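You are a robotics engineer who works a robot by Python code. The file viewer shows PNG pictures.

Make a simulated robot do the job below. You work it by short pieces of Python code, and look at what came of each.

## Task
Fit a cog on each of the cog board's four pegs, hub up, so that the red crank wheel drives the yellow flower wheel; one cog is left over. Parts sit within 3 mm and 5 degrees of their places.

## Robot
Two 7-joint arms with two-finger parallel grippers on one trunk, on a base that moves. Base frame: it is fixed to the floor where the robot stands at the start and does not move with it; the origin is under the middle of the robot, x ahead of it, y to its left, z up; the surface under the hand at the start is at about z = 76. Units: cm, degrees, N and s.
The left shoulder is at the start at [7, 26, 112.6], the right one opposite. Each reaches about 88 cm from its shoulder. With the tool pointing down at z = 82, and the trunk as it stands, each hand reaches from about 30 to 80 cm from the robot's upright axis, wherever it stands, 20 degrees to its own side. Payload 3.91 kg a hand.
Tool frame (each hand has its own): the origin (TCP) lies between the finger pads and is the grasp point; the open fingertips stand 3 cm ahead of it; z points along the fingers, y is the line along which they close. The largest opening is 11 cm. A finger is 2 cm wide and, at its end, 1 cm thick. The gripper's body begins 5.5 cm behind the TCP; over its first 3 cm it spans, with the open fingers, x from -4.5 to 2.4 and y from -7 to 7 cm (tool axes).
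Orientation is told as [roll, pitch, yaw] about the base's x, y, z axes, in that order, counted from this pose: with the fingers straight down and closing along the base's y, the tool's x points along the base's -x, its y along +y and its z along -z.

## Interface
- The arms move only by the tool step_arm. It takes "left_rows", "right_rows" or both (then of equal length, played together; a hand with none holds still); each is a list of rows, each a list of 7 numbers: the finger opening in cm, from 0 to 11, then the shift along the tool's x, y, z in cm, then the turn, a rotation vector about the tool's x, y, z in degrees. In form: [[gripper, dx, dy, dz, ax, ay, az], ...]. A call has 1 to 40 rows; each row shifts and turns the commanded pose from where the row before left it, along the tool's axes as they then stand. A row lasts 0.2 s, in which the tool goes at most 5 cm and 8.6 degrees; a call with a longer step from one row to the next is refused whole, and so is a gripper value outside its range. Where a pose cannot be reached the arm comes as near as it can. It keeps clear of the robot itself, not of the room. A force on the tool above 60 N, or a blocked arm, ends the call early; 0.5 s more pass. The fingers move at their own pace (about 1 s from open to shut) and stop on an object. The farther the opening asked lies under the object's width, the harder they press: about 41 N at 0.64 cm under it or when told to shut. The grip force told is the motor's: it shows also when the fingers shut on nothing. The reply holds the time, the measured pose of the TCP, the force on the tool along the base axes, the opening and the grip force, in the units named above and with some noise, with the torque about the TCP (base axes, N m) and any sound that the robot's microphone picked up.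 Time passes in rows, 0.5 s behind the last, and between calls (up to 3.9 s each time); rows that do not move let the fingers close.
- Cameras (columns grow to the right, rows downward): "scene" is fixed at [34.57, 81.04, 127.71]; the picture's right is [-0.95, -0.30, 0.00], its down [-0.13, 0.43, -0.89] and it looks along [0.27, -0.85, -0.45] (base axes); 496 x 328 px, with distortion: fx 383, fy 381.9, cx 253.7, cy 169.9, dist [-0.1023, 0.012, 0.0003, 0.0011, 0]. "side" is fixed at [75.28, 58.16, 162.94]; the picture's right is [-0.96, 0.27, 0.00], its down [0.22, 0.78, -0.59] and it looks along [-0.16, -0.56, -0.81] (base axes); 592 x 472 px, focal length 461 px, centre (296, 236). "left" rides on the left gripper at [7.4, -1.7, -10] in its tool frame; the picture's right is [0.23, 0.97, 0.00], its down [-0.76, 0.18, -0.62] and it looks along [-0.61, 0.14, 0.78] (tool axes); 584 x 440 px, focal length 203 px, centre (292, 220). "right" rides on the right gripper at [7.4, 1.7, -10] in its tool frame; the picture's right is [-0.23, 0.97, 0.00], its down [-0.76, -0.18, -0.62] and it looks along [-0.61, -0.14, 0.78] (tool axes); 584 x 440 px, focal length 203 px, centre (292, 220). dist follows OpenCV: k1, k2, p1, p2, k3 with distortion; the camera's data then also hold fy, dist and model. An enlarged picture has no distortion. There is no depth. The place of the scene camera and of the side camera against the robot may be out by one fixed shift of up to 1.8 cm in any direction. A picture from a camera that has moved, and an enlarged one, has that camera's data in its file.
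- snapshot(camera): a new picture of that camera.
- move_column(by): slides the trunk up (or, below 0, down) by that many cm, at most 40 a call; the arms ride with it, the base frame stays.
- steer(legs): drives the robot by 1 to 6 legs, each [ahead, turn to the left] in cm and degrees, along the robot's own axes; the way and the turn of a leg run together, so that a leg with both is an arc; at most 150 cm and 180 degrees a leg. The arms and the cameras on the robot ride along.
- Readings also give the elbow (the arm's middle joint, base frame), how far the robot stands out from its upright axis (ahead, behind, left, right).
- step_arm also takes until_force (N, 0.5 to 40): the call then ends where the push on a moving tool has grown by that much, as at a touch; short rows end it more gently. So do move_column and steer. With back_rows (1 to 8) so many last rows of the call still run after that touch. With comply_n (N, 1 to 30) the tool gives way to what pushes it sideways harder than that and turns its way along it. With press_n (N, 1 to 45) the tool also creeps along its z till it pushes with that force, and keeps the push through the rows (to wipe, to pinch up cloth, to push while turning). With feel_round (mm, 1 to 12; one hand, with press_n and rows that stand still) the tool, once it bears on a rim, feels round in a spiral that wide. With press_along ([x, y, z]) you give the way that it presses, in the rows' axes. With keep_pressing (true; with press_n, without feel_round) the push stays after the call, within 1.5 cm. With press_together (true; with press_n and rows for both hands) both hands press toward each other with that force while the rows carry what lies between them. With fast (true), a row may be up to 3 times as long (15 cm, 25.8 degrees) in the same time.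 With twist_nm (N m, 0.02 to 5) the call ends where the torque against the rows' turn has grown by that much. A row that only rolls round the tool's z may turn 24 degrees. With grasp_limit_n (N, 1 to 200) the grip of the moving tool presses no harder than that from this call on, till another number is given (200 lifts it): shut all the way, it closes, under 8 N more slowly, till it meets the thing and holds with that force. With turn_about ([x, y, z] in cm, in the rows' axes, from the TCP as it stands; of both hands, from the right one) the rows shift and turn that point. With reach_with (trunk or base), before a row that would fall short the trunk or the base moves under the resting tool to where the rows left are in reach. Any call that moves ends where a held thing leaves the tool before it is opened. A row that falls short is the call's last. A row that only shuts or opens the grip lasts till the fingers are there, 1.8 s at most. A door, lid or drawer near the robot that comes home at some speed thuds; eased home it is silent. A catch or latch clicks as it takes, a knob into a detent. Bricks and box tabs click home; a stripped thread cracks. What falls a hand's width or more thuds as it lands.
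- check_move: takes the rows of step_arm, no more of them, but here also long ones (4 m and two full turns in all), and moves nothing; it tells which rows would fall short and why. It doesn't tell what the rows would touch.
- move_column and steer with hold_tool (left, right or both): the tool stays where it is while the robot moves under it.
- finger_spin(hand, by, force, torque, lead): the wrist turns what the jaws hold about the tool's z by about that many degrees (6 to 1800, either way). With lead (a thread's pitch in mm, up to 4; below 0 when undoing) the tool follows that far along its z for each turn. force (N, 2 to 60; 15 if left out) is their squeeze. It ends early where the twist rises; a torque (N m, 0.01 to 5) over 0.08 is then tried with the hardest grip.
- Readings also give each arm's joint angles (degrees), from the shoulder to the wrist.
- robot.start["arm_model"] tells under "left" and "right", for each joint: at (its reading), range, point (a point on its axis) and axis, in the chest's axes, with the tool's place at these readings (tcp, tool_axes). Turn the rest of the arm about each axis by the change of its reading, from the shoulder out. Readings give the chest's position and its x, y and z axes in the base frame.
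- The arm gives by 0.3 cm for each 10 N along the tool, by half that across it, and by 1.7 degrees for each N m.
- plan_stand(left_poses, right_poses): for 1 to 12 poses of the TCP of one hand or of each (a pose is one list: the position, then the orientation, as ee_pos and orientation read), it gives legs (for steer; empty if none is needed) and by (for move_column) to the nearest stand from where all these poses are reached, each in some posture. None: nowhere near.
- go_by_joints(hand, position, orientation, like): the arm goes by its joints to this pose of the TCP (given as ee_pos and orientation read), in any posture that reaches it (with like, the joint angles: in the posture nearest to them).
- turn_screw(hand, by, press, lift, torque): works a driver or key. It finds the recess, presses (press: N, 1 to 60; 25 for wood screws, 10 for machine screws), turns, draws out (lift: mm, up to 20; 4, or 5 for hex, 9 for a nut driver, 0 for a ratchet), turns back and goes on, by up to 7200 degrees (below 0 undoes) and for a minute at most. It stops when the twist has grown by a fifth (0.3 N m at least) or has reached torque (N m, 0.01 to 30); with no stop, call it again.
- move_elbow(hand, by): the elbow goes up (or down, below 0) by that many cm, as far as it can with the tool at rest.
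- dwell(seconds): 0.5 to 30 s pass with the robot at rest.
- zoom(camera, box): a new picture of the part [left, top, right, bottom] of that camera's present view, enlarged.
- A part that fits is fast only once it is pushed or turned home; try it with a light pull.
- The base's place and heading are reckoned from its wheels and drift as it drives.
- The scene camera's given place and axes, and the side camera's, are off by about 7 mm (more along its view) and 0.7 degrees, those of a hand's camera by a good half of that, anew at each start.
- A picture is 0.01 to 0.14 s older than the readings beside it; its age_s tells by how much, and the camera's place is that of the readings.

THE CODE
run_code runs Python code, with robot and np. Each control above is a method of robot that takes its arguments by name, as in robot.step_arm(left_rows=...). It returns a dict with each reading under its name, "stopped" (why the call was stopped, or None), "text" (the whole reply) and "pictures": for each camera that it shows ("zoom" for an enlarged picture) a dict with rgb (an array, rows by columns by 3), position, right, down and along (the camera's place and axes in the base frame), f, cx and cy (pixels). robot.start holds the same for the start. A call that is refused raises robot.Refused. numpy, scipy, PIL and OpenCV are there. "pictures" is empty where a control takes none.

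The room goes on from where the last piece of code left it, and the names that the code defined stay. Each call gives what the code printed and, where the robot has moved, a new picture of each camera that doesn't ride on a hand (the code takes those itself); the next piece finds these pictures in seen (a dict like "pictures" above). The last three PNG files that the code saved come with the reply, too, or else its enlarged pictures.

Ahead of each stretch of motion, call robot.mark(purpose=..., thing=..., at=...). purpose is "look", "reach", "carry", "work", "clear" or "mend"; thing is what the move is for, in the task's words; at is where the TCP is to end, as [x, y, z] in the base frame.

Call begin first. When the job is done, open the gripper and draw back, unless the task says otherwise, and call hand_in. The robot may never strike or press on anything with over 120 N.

Request:
begin()

```text
The code runs in /workdir/runs/start0.
clock: 0.0
left_ee_pos: [37.74, 8.59, 110.92]
left_orientation: [0.0, 0.0, 0.0]
left_force: [0.4, 0.9, -0.5]
left_wrist_torque: [0.01, -0.01, -0.02]
left_opening: 10.98
left_gripper_force: 0.1
left_joint angles: [128.4, 15.8, -85.1, 119.1, -83.6, 39.5, -162.6]
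left_elbow: [36.01, 33.24, 135.84]
right_ee_pos: [55.42, -30.8, 107.66]
right_orientation: [0.1, 0.0, 0.0]
right_force: [-0.5, 0.3, -0.1]
right_wrist_torque: [0.02, -0.01, -0.01]
right_opening: 11.01
right_gripper_force: 0.0
right_joint angles: [130.2, 30.2, -121.2, 87.4, -83.6, 34.2, 139.6]
right_elbow: [34.1, -42.77, 133.15]
trunk travel left (down, up): [-63.6, 30.4]
robot x, y, heading: [-0.18, -0.18, 0.2]
stands out: [60.8, 28.4, 39.6, 51.1]
chest position: [0.07, -0.12, 112.57]
chest axes: [[1.0, 0.0, -0.0002], [0.0, 1.0, 0.0001], [0.0002, -0.0001, 1.0]]
at 0 s; pictures: scene, side
```

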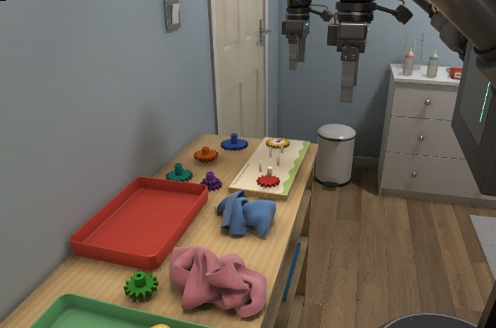

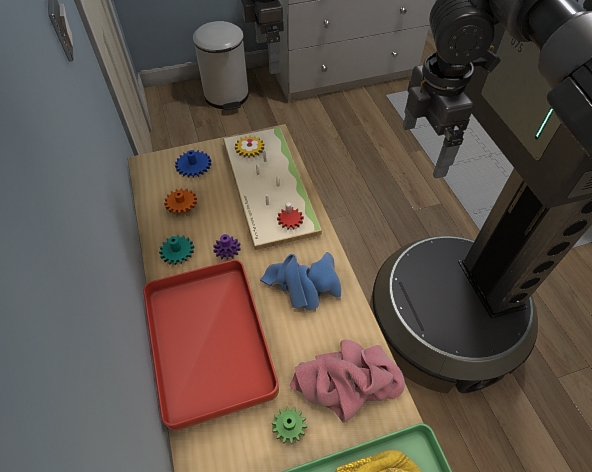

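```python
from PIL import Image
import json
print(robot.start.keys())
for k,p in robot.start['pictures'].items():
    print(k,{a:b for a,b in p.items() if a!='rgb'})
z=robot.zoom(camera='side',box=[140,110,340,280])
zs=z['pictures']['zoom']
print({a:b for a,b in zs.items() if a!='rgb'}, zs['rgb'].shape)
Image.fromarray(zs['rgb']).save('a.png')
z=robot.zoom(camera='scene',box=[155,115,325,210])
zc=z['pictures']['zoom']
Image.fromarray(zc['rgb']).save('b.png')
r=robot.snapshot(camera='right')
pr=r['pictures']['right']
Image.fromarray(pr['rgb']).save('c.png')
print({a:b for a,b in pr.items() if a!='rgb'})
print(robot.start['arm_model'])
```

```text
dict_keys(['stopped', 'text', 'clock', 'left_ee_pos', 'left_orientation', 'left_force', 'left_wrist_torque', 'left_opening', 'left_gripper_force', 'left_joint angles', 'left_elbow', 'right_ee_pos', 'right_orientation', 'right_force', 'right_wrist_torque', 'right_opening', 'right_gripper_force', 'right_joint angles', 'right_elbow', 'trunk travel left (down, up)', 'robot x, y, heading', 'stands out', 'chest position', 'chest axes', 'pictures', 'arm_model'])
scene {'position': array([ 34.57,  81.04, 127.71]), 'right': array([-0.9537, -0.3006,  0.    ]), 'down': array([-0.1344,  0.4263, -0.8946]), 'along': array([ 0.2689, -0.8532, -0.447 ]), 'f': 383.0, 'cx': 253.7, 'cy': 169.9, 'fy': 381.9, 'dist': array([-0.1023,  0.012 ,  0.0003,  0.0011,  0.    ]), 'model': 'radial', 'age_s': 0.024}
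right {'position': array([ 47.89, -28.94, 117.44]), 'right': array([ 2.268e-01,  9.739e-01, -9.000e-04]), 'down': array([ 0.7621, -0.1769,  0.6228]), 'along': array([ 0.6064, -0.142 , -0.7824]), 'f': 203.0, 'cx': 292.0, 'cy': 220.0, 'age_s': 0.042}
left {'position': array([ 30.43,   6.92, 121.06]), 'right': array([-0.2276,  0.9738,  0.    ]), 'down': array([0.7617, 0.178 , 0.6231]), 'along': array([ 0.6067,  0.1418, -0.7822]), 'f': 203.0, 'cx': 292.0, 'cy': 220.0, 'age_s': 0.028}
side {'position': array([ 75.28,  58.16, 162.94]), 'right': array([-0.963 ,  0.2694,  0.    ]), 'down': array([ 0.2185,  0.7809, -0.5853]), 'along': array([-0.1577, -0.5636, -0.8108]), 'f': 460.6, 'cx': 296.0, 'cy': 236.0, 'age_s': 0.046}
{'position': array([ 75.28,  58.16, 162.94]), 'right': array([-0.963 ,  0.2694,  0.    ]), 'down': array([ 0.2185,  0.7809, -0.5853]), 'along': array([-0.1577, -0.5636, -0.8108]), 'f': 1278.7, 'cx': 451.5, 'cy': 349.8, 'age_s': 0.046} (472, 592, 3)
{'position': array([ 47.89, -28.94, 117.44]), 'right': array([ 2.268e-01,  9.739e-01, -9.000e-04]), 'down': array([ 0.7621, -0.1769,  0.6228]), 'along': array([ 0.6064, -0.142 , -0.7824]), 'f': 203.0, 'cx': 292.0, 'cy': 220.0, 'age_s': 0.042}
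{'left': {'at': [128.38, 15.76, -85.08, 119.15, -83.65, 39.51, -162.63], 'range': [[-66.0, 170.0], [-23.0, 147.0], [-147.0, 147.0], [2.0, 144.0], [-84.0, 84.0], [-115.0, 115.0], [-172.0, 172.0]], 'point': [[6.98, 18.79, 0.01], [6.98, 26.02, 0.01], [15.54, 29.11, 6.79], [36.02, 33.33, 23.35], [32.99, 10.11, 23.34], [37.7, 8.64, 17.36], [37.71, 8.64, 11.86]], 'axis': [[0.0, -1.0, 0.0001], [-0.621, 0.0001, 0.7838], [-0.7544, -0.2716, -0.5976], [0.637, -0.0827, -0.7665], [-0.7362, 0.2298, -0.6366], [0.2978, 0.9546, 0.0002], [-0.0005, -0.0001, 1.0]], 'slides': [False, False, False, False, False, False, False], 'tcp': [37.71, 8.64, -1.64], 'tool_axes': [[-1.0, -0.0007, -0.0005], [-0.0007, 1.0, 0.0001], [0.0005, 0.0001, -1.0]]}, 'right': {'at': [130.2, 30.24, -121.16, 87.43, -83.65, 34.22, 139.56], 'range': [[-66.0, 170.0], [-23.0, 147.0], [-147.0, 147.0], [2.0, 144.0], [-84.0, 84.0], [-115.0, 115.0], [-172.0, 172.0]], 'point': [[6.98, -18.77, 0.01], [6.98, -26.01, 0.01], [14.47, -31.72, 6.34], [34.0, -42.77, 20.75], [52.01, -27.82, 20.37], [55.33, -30.65, 13.96], [55.33, -30.65, 8.46]], 'axis': [[0.0, -1.0, 0.0001], [0.6456, -0.0001, -0.7637], [0.6597, -0.5036, 0.5578], [-0.3535, 0.447, 0.8217], [0.6293, -0.5363, 0.5625], [0.6488, 0.761, -0.0002], [-0.0001, -0.0003, -1.0]], 'slides': [False, False, False, False, False, False, False], 'tcp': [55.33, -30.66, -5.04], 'tool_axes': [[-1.0, 0.0002, 0.0001], [0.0002, 1.0, -0.0003], [-0.0001, -0.0003, -1.0]]}}
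at 0 s; pictures: a.png, b.png, c.png
```

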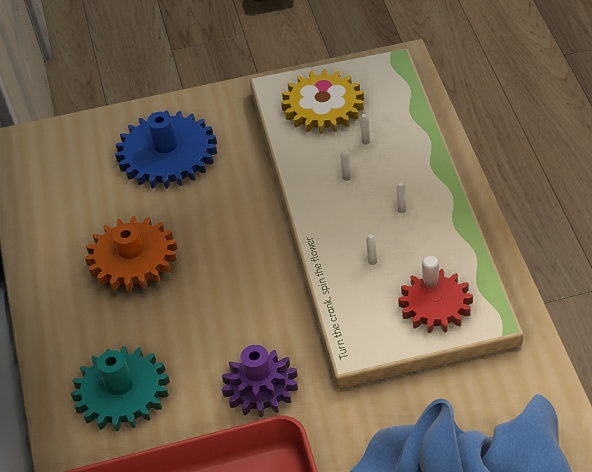

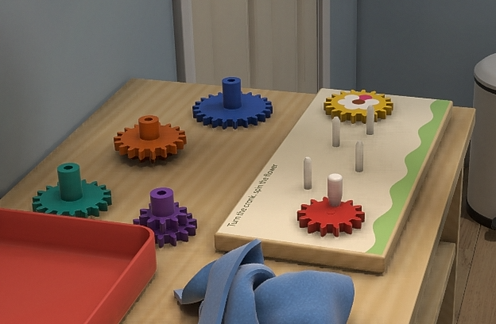

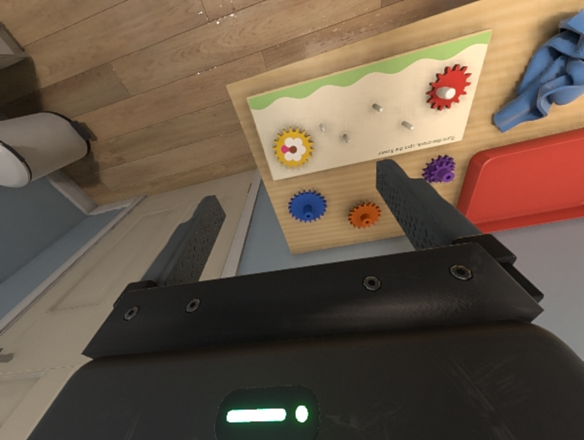

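```python
def Z(cam,box):
    return robot.zoom(camera=cam,box=list(box))['pictures']['zoom']
def around(c,w,h=None):
    h=h or w
    return [c[0]-w/2,c[1]-h/2,c[0]+w/2,c[1]+h/2]
def save(p,name,scale=1):
    im=Image.fromarray(p['rgb'] if isinstance(p,dict) else p)
    if scale!=1: im=im.resize((int(im.width*scale),int(im.height*scale)),Image.LANCZOS)
    im.save(name)
cs={'blue':(193,162),'orange':(181,200),'teal':(177,249),'purple':(227,246),'green':(289,425),'red':(290,216)}
ZS={k:Z('side',around(c,60,48)) for k,c in cs.items()}
ims=[ZS[k]['rgb'] for k in cs]
save(np.vstack([np.hstack(ims[:3]),np.hstack(ims[3:])]),'a.png')
cc={'blue':(234,142),'orange':(206,155),'teal':(179,173),'purple':(211,181),'green':(141,286),'red':(268,178)}
ZC={k:Z('scene',around(c,54,36)) for k,c in cc.items()}
ims=[ZC[k]['rgb'] for k in cc]
save(np.vstack([np.hstack(ims[:3]),np.hstack(ims[3:])]),'b.png')
pl=robot.snapshot(camera='left')['pictures']['left']
save(pl,'c.png',2)
```

```text
at 0 s; pictures: a.png, b.png, c.png
```

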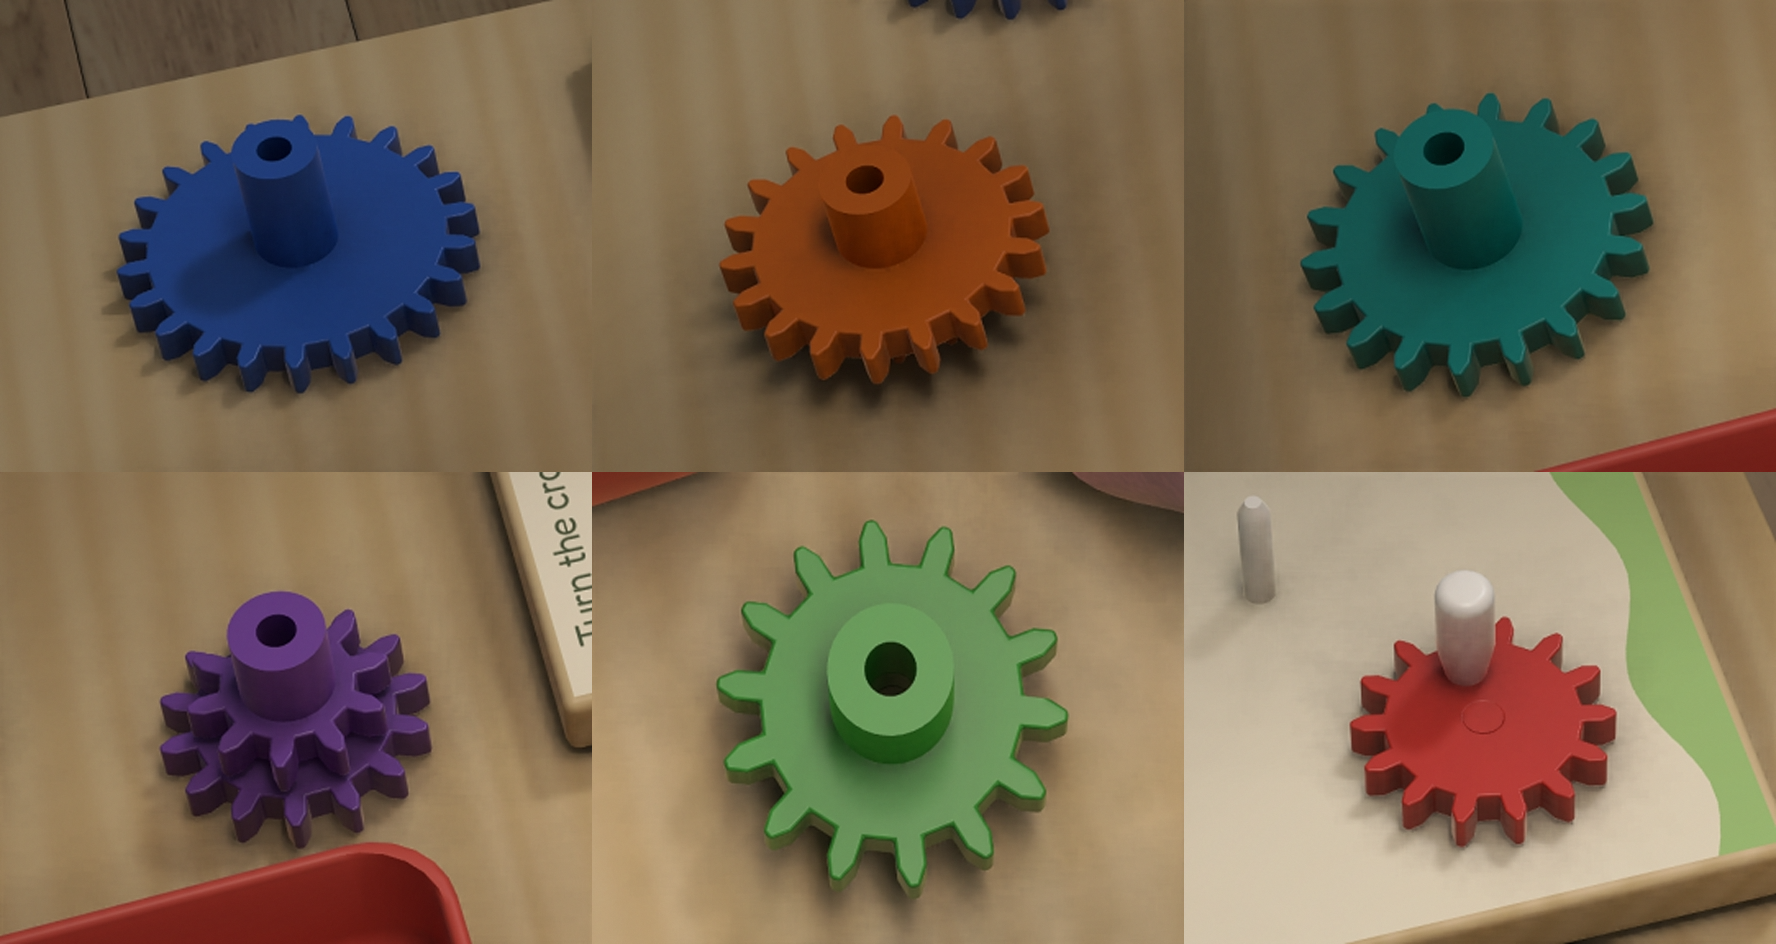

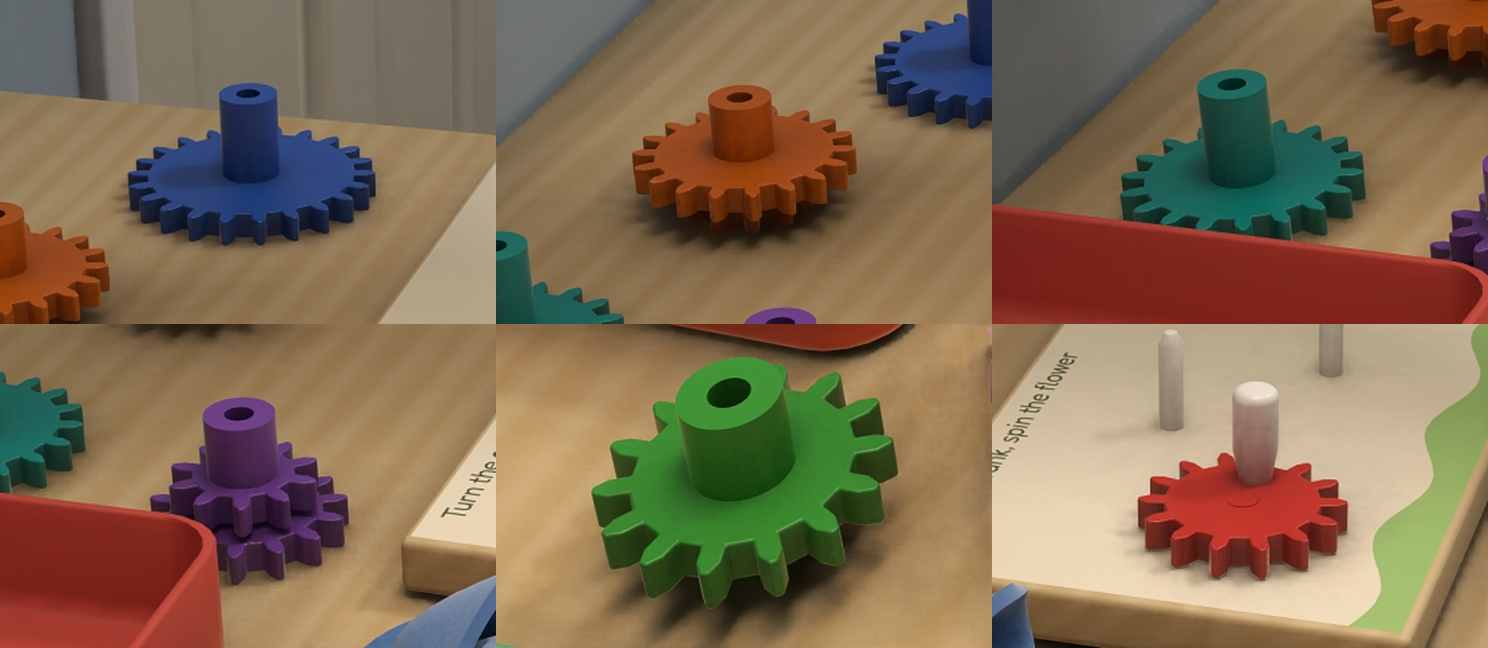

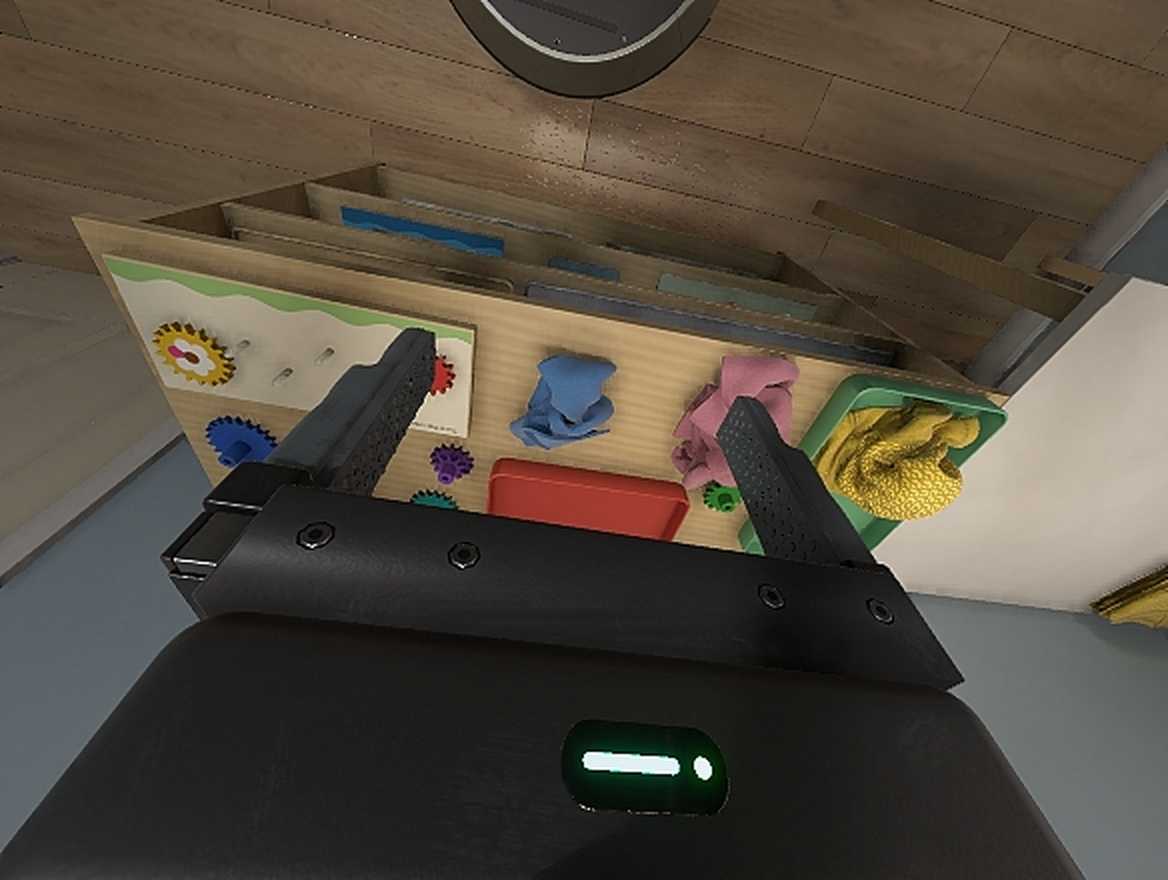

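```python
R0={}
R0['boardL']=Z('right',[262,95,392,193])
R0['boardR']=Z('right',[360,50,490,148])
R0['cogs']=Z('right',[275,160,400,254])
R0['purple']=Z('right',around((438,169),70,53))
save(np.hstack([R0['boardL']['rgb'],R0['boardR']['rgb']]),'a.png',1.5)
save(np.hstack([R0['cogs']['rgb'],R0['purple']['rgb']]),'b.png',1.5)
L0={}
L0['green']=Z('left',around((360,249),50,38))
L0['purple']=Z('left',around((226,232),50,38))
L0['board']=Z('left',around((125,178),110,83))
save(np.hstack([L0[k]['rgb'] for k in L0]),'c.png')
```

```text
at 0 s; pictures: a.png, b.png, c.png
```

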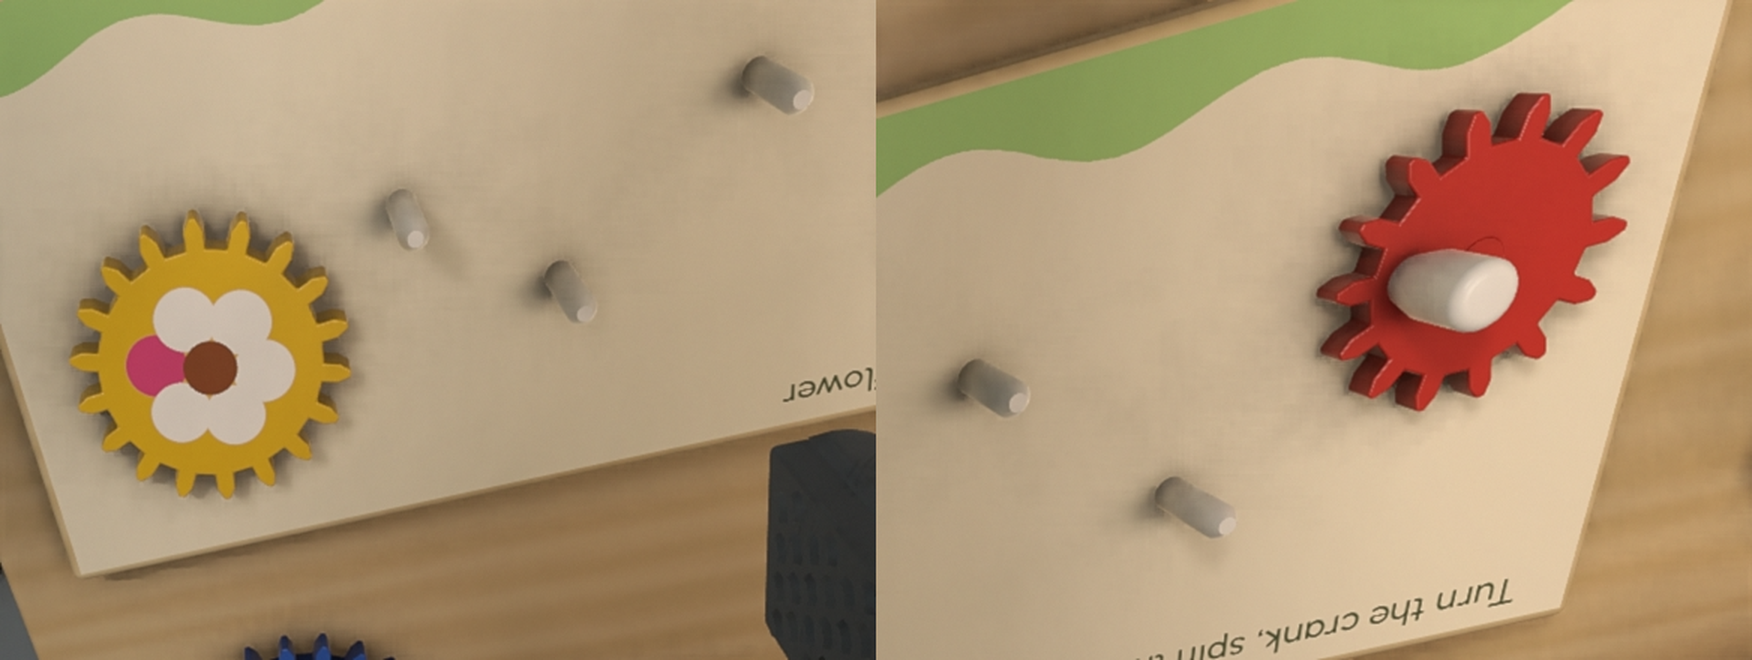

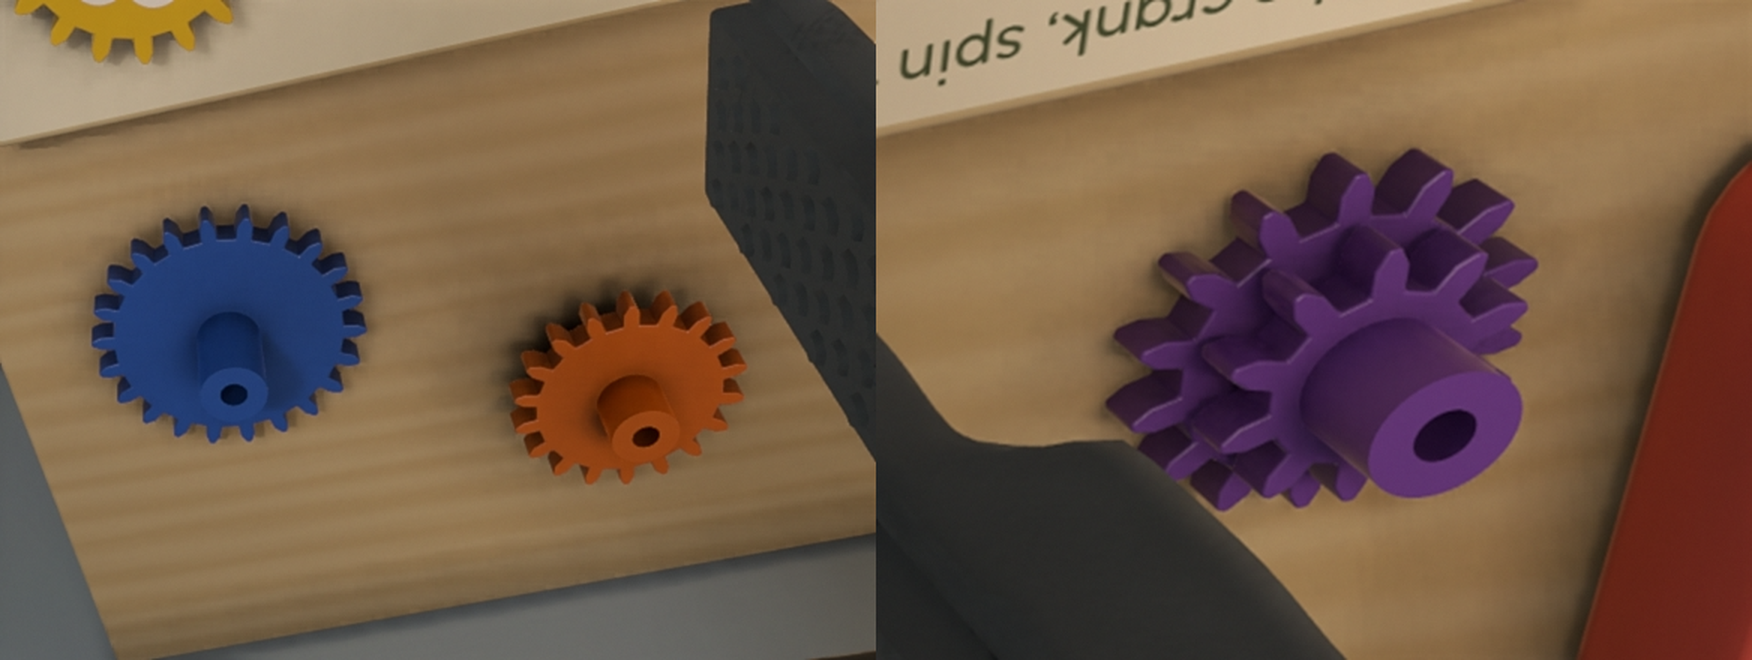

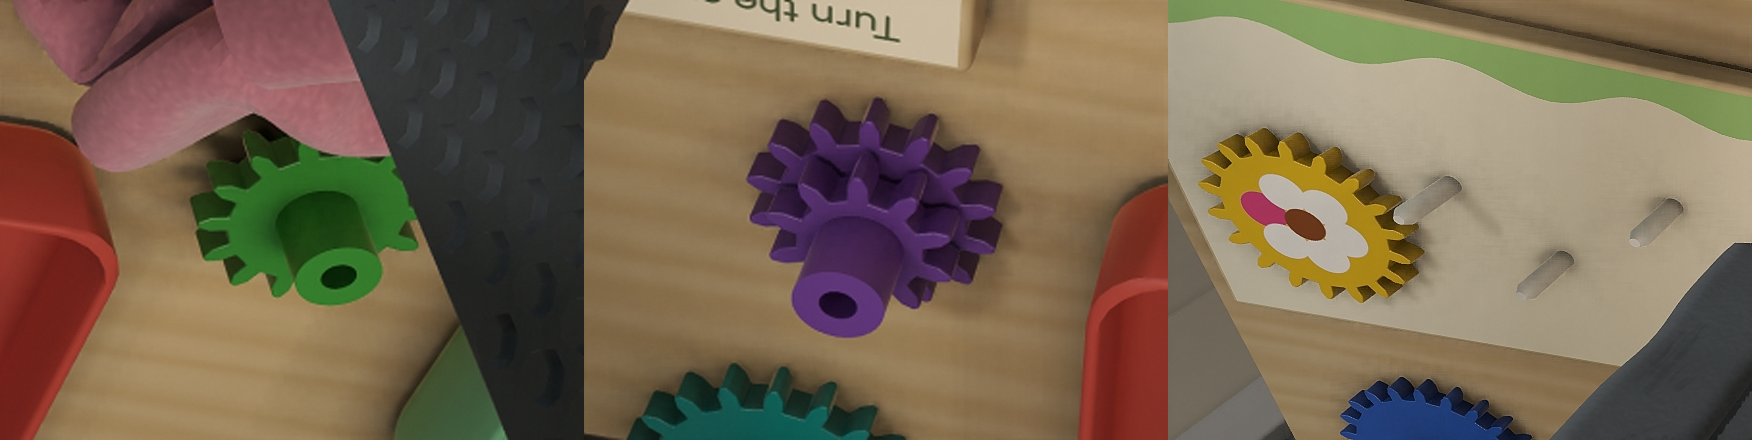

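```python
import cv2
from scipy.spatial.transform import Rotation as Rot
from scipy.optimize import least_squares
def camR(p):
    M=np.array([p['right'],p['down'],p['along']],float).T
    U,_,Vt=np.linalg.svd(M); return U@Vt
def norm_uv(p,uv):
    return np.array([(uv[0]-p['cx'])/p['f'],(uv[1]-p['cy'])/p.get('fy',p['f'])])
def ray(p,uv):
    n=norm_uv(p,uv); d=camR(p)@np.array([n[0],n[1],1]); return np.array(p['position'],float),d/np.linalg.norm(d)
def onz(p,uv,z):
    o,d=ray(p,uv); return o+d*(z-o[2])/d[2]
def proj(p,X):
    X=np.atleast_2d(X); c=(X-np.array(p['position']))@camR(p)
    return np.stack([p['cx']+p['f']*c[:,0]/c[:,2],p['cy']+p.get('fy',p['f'])*c[:,1]/c[:,2]],1)
def tri(rays):
    A=np.zeros((3,3));b=np.zeros(3)
    for o,d in rays:
        M=np.eye(3)-np.outer(d,d);A+=M;b+=M@o
    X=np.linalg.solve(A,b)
    return X,[round(float(np.linalg.norm(np.cross(X-o,d))),2) for o,d in rays]
obs={
'p4':[('right',R0['boardL'],(416/1.5,239/1.5)),('left',L0['board'],(1398-1168,219)),('side',zs,(364,116)),('scene',zc,(371,106))],
'p3':[('right',R0['boardL'],(586/1.5,312/1.5)),('left',L0['board'],(1521-1168,296)),('side',zs,(344.5,153)),('scene',zc,(336,118))],
'p2':[('right',R0['boardL'],(802/1.5,99/1.5)),('left',L0['board'],(1635-1168,242)),('side',zs,(401,185)),('scene',zc,(359.5,142))],
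'p1':[('right',R0['boardR'],((1227-876)/1.5,526/1.5)),('side',ZS['red'],(1253-1184,502-472)),('scene',ZC['red'],(1171-992,332-324))],
'flower':[('right',R0['boardL'],(210/1.5,367/1.5)),('left',L0['board'],(1305-1168,224)),('side',zs,(322.5,96.5)),('scene',zc,(358.5,101.5))],
'red':[('side',ZS['red'],(1483-1184,717-472)),('scene',ZC['red'],(1243-992,500-324))],
'blue':[('right',R0['cogs'],(234/1.5,394/1.5)),('side',ZS['blue'],(274,148)),('scene',ZC['blue'],(248,93))],
'orange':[('right',R0['cogs'],(646/1.5,436/1.5)),('side',ZS['orange'],(864-592,179)),('scene',ZC['orange'],(740-496,97))],
'teal':[('side',ZS['teal'],(1444-1184,148)),('scene',ZC['teal'],(1232-992,84))],
'purple':[('right',R0['purple'],((1445-876)/1.5,435/1.5)),('left',L0['purple'],(838-584,304)),('side',ZS['purple'],(276,630-472)),('scene',ZC['purple'],(239,414-324))],
'green':[('left',L0['green'],(339,277)),('side',ZS['green'],(890-592,669-472)),('scene',ZC['green'],(729-496,392-324))],
}
P={}
for k,v in obs.items():
    X,e=tri([ray(p,uv) for c,p,uv in v]); P[k]=X; print(k,X.round(2),e)
print({a:b for a,b in ZC['red'].items() if a!='rgb'},ZC['red']['rgb'].shape)
```

```text
p4 [ 59.07 -26.06  81.46] [0.75, 0.39, 0.95, 0.75]
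p3 [ 61.85 -22.02  81.4 ] [0.74, 0.35, 0.9, 0.71]
p2 [ 57.97 -16.82  81.5 ] [0.72, 0.39, 0.92, 0.64]
p1 [ 61.99 -11.71  81.7 ] [0.79, 0.84, 0.48]
flower [ 61.85 -31.94  79.23] [0.8, 0.42, 0.92, 0.84]
red [58.38 -5.94 79.45] [0.57, 0.57]
blue [ 77.33 -31.9   80.26] [0.71, 0.68, 0.64]
orange [ 82.04 -18.65  80.33] [0.59, 0.67, 0.53]
teal [85.19 -6.06 80.13] [0.47, 0.47]
purple [73.62 -2.92 80.36] [0.53, 0.41, 0.83, 0.5]
green [70.27 37.93 80.16] [0.45, 0.61, 0.5]
{'position': array([ 34.57,  81.04, 127.71]), 'right': array([-0.9537, -0.3006,  0.    ]), 'down': array([-0.1344,  0.4263, -0.8946]), 'along': array([ 0.2689, -0.8532, -0.447 ]), 'f': 3435.5, 'cx': 119.5, 'cy': 89.2, 'age_s': 0.024} (324, 496, 3)
at 0 s; pictures: none, as the robot has not moved
```

```python
def corr(p,c):
    q=dict(p); R=Rot.from_rotvec(np.radians(c[3:])).as_matrix()@camR(p)
    q['position']=np.array(p['position'])+c[:3]; q['right'],q['down'],q['along']=R.T; return q
cams=['right','left','side','scene']
names=list(obs)
def unpack(x):
    C={c:x[6*i:6*i+6] for i,c in enumerate(cams)}; sh=x[24:27]
    X={n:x[27+3*i:30+3*i] for i,n in enumerate(names)}
    return C,sh,X
def res(x):
    C,sh,X=unpack(x); r=[]
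    for n in names:
        for c,p,uv in obs[n]:
            r+=list((proj(corr(p,C[c]),X[n])[0]-uv)/1.0)
    for c in cams:
        if c in('right','left'): r+=list(C[c][:3]/0.25)+list(C[c][3:]/0.25)
        else: r+=list((C[c][:3]-sh)/0.5)+list(C[c][3:]/0.45)
    r+=list(sh/0.9)
    for g in (['p1','p2','p3','p4'],['blue','orange','teal','purple','green']):
        z=np.array([X[n][2] for n in g]); r+=list((z-z.mean())/0.03)
    return np.array(r)
x0=np.concatenate([np.zeros(27)]+[P[n] for n in names])
s=least_squares(res,x0); C,sh,X=unpack(s.x)
print(np.sqrt((s.fun**2).mean()),np.abs(s.fun).max())
for c in C: print(c,C[c].round(2))
for n in X: print(n,X[n].round(2))
ch=['red','p1','p2','p3','p4','flower']
for i,a in enumerate(ch):
    print(a,[round(float(np.linalg.norm((X[a]-X[b])[:2])),2) for b in ch])
```

```text
0.4003672633377366 1.282372063520352
right [ 0.28  0.07 -0.22 -0.23  0.01  0.12]
left [-0.24 -0.08  0.23 -0.05 -0.1  -0.15]
side [-0.59 -0.03 -0.38 -0.26  0.41 -0.29]
scene [-0.58  0.08  0.22  0.51 -0.58 -0.35]
p4 [ 58.43 -26.03  81.64]
p3 [ 61.17 -22.04  81.64]
p2 [ 57.39 -16.89  81.63]
p1 [ 61.3  -11.85  81.65]
flower [ 61.15 -31.82  79.46]
red [57.33 -5.83 79.42]
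blue [ 76.35 -31.73  80.54]
orange [ 81.11 -18.7   80.53]
teal [83.94 -5.65 80.53]
purple [72.97 -3.11 80.54]
green [69.64 37.83 80.54]
red [0.0, 7.21, 11.06, 16.66, 20.23, 26.27]
p1 [7.21, 0.0, 6.39, 10.19, 14.47, 19.98]
p2 [11.06, 6.39, 0.0, 6.39, 9.2, 15.4]
p3 [16.66, 10.19, 6.39, 0.0, 4.84, 9.79]
p4 [20.23, 14.47, 9.2, 4.84, 0.0, 6.4]
flower [26.27, 19.98, 15.4, 9.79, 6.4, 0.0]
at 0 s; pictures: none, as the robot has not moved
```

```python
def rect(p,c,z,half=5.5,n=440):
    # top view: picture right = -y, up = +x
    g=np.linspace(half,-half,n)
    xx,yy=np.meshgrid(g,g,indexing='ij')
    pts=np.stack([c[0]+xx,c[1]+yy,np.full_like(xx,z)],-1).reshape(-1,3)
    uv=proj(p,pts).reshape(n,n,2).astype(np.float32)
    return cv2.remap(np.ascontiguousarray(p['rgb']),uv[...,0]-0.5,uv[...,1]-0.5,cv2.INTER_CUBIC)
def rings(im,rs,half=5.5):
    im=im.copy(); n=im.shape[0]; s=(n-1)/(2*half)
    for r in rs: cv2.circle(im,(int((n-1)/2*16),int((n-1)/2*16)),int(r*s*16),(255,255,255),1,cv2.LINE_AA,4)
    return im
def gam(im,g=0.65): return (255*(im/255.)**g).astype(np.uint8)
ZS['flower']=Z('side',around((249,146),60,48))
ims=[]
for k,z in [('red',79.44),('flower',79.44),('blue',77.2),('teal',77.2),('orange',78.5),('green',78.5),('purple',77.2),('purple',78.5)]:
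    ims.append(rings(gam(rect(corr(ZS[k],C['side']),X[k],z)),[1,2,3,4,5]))
save(np.vstack([np.hstack(ims[:4]),np.hstack(ims[4:])]),'a.png')
o1=Z('scene',around((206,156),36,24)); g1=Z('scene',around((141,290),48,32))
save(np.hstack([gam(o1['rgb'],.5),gam(g1['rgb'],.5)]),'b.png',1.8)
o2=Z('right',around((364,214),50,38))
save(gam(o2['rgb'],.5),'c.png',1.8)
```

```text
at 0 s; pictures: a.png, b.png, c.png
```

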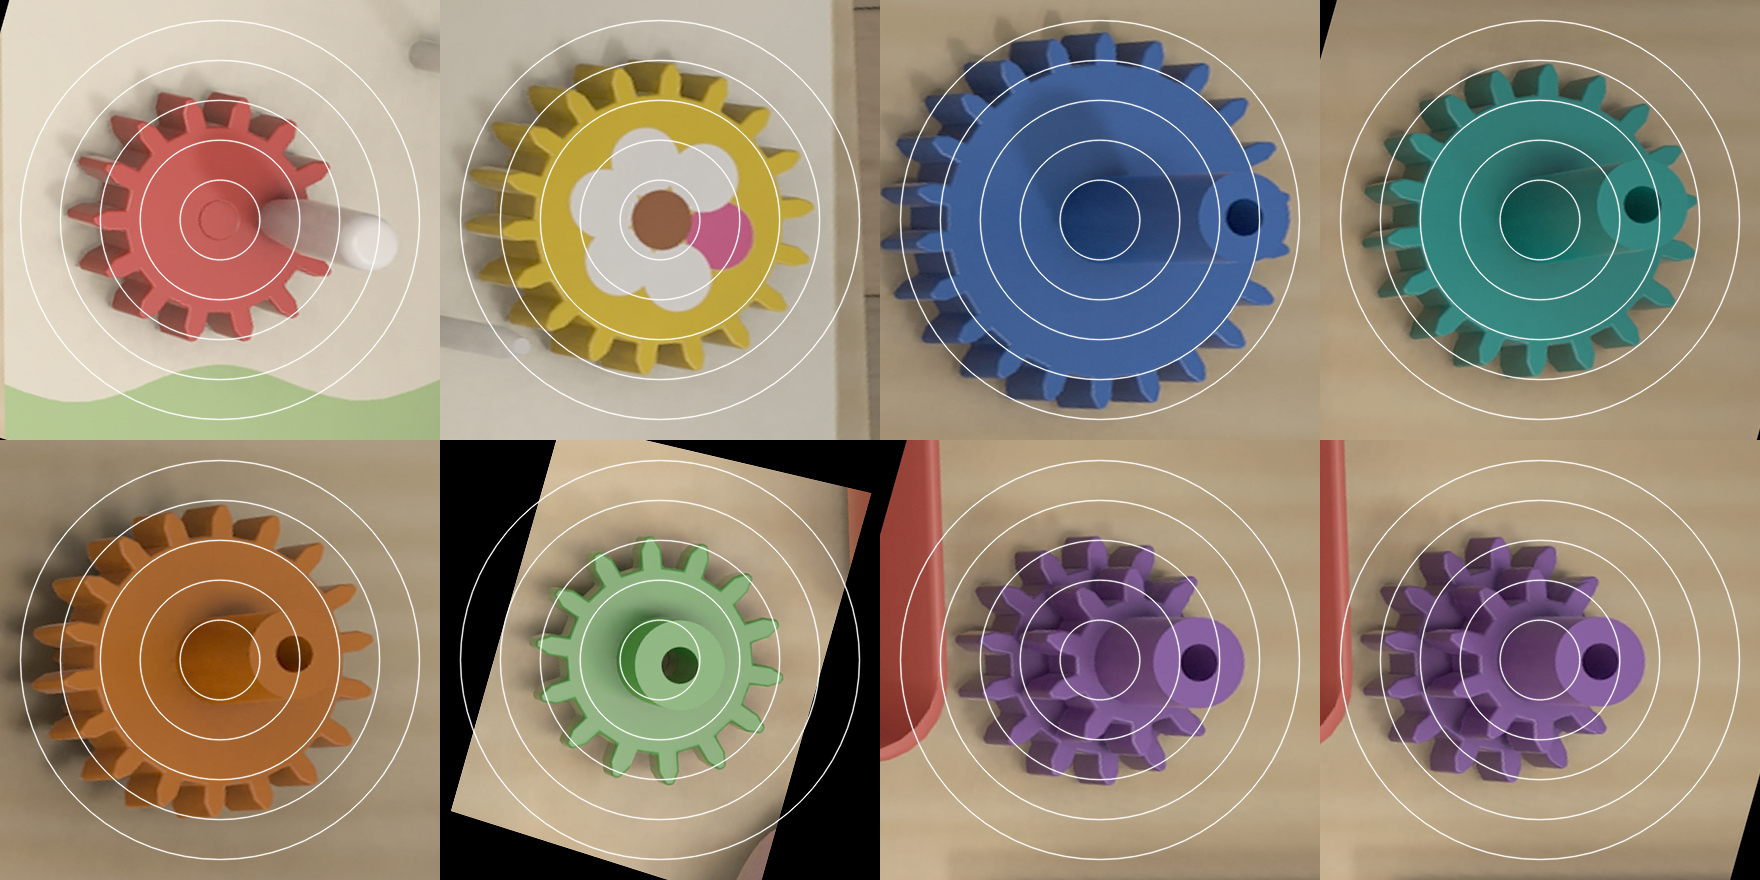

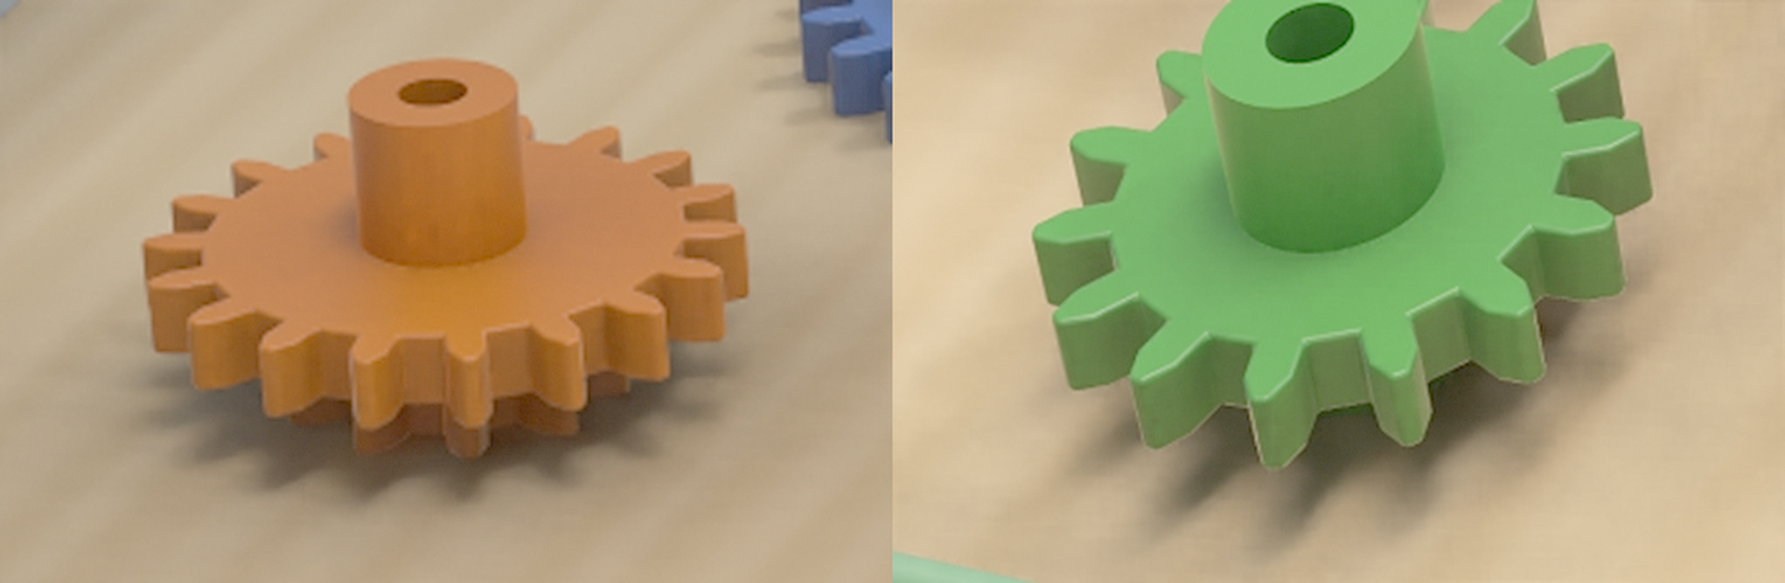

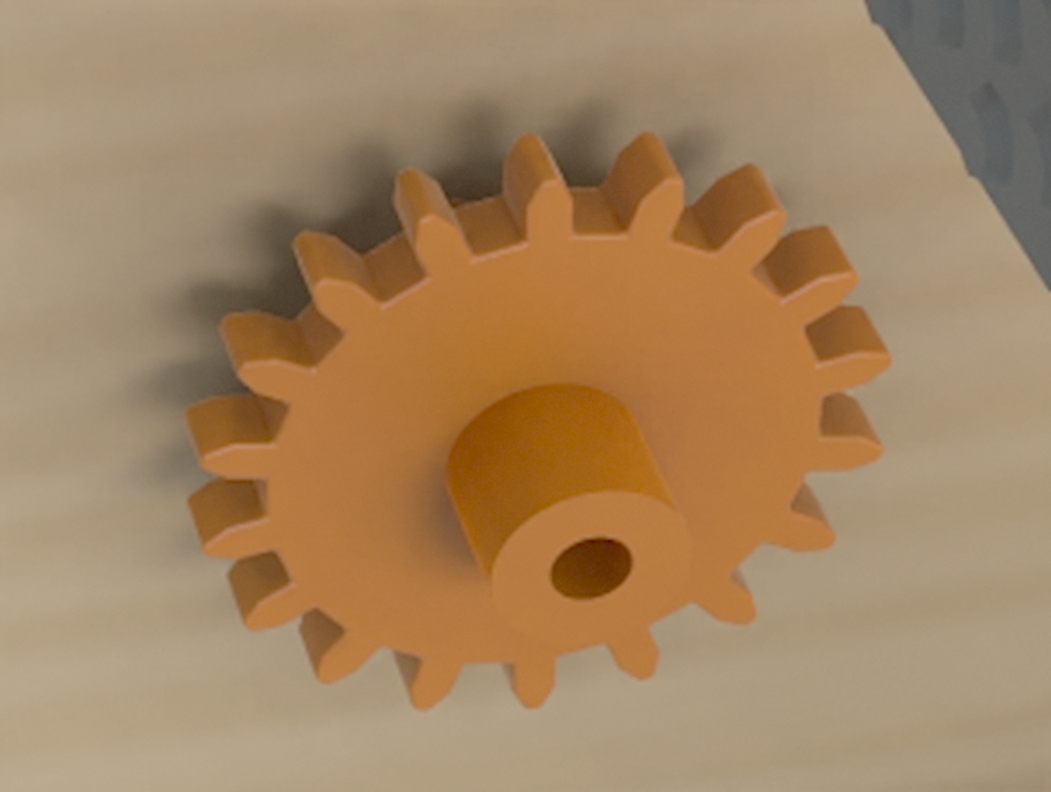

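```python
im=rect(corr(ZS['green'],C['side']),X['green'],78.5,half=3.5,n=1051)
save(rings(im,[1.1,2.3,2.8,3.1],3.5),'a.png')
sd=corr(robot.start['pictures']['side'],C['side'])
for n,uv in [('back corner',(129,157)),('front corner',(285,125)),('back near',(173,470)),('front near',(421,424))]:
    print(n,onz(sd,uv,76.2).round(1))
zz=corr(zs,C['side'])
for uv in [(251,77),(408,49),(521,334),(337,377)]: print(onz(zz,uv,78.3).round(2))
print('knob',tri([ray(corr(ZS['red'],C['side']),(1464-1184,590-472)),ray(corr(ZC['red'],C['scene']),(1255-992,389-324)),ray(corr(R0['boardR'],C['right']),((1487-876)/1.5,293/1.5))]))
print('corner',tri([ray(zz,(337,377)),ray(corr(R0['boardR'],C['right']),((1561-876)/1.5,608/1.5))]))
rp=[[76.35,-31.73,81.5,0,0,0],[81.1,-18.7,81.8,0,0,0],[73,-3.1,81.8,0,0,0],[61.3,-11.85,84,0,0,0],[57.4,-16.9,84,0,0,0],[58.4,-26,84,0,0,0],[81.1,-18.7,90,0,0,0]]
lp=[[69.6,37.8,81.8,0,0,0],[61.2,-22,84,0,0,-30],[61.2,-22,92,0,0,-30]]
print(robot.plan_stand(right_poses=rp)['text'])
print(robot.plan_stand(left_poses=lp)['text'])
print(robot.plan_stand(left_poses=lp,right_poses=rp)['text'])
```

```text
back corner [ 92.4 -39.4  76.2]
front corner [ 49.2 -40.6  76.2]
back near [90.4 39.  76.2]
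front near [46.8 43.7 76.2]
[ 67.03 -37.66  78.3 ]
[ 51.38 -37.51  78.3 ]
[51.38 -1.02 78.3 ]
[66.93 -0.9  78.3 ]
knob (array([57.34567297, -7.31442133, 82.35643562]), [0.02, 0.05, 0.06])
corner (array([66.90811641, -0.94106363, 78.22502841]), [0.02, 0.02])
legs: [[7.5, 0.0], [0.0, 30.0]]
by: 0.0
legs: [[0.0, -45.0], [21.21, 0.0], [0.0, 45.0]]
by: 0.0
legs: [[0.0, -56.3], [27.04, 0.0], [0.0, 71.3]]
by: -10.0
at 0 s; pictures: scene, side, a.png
```

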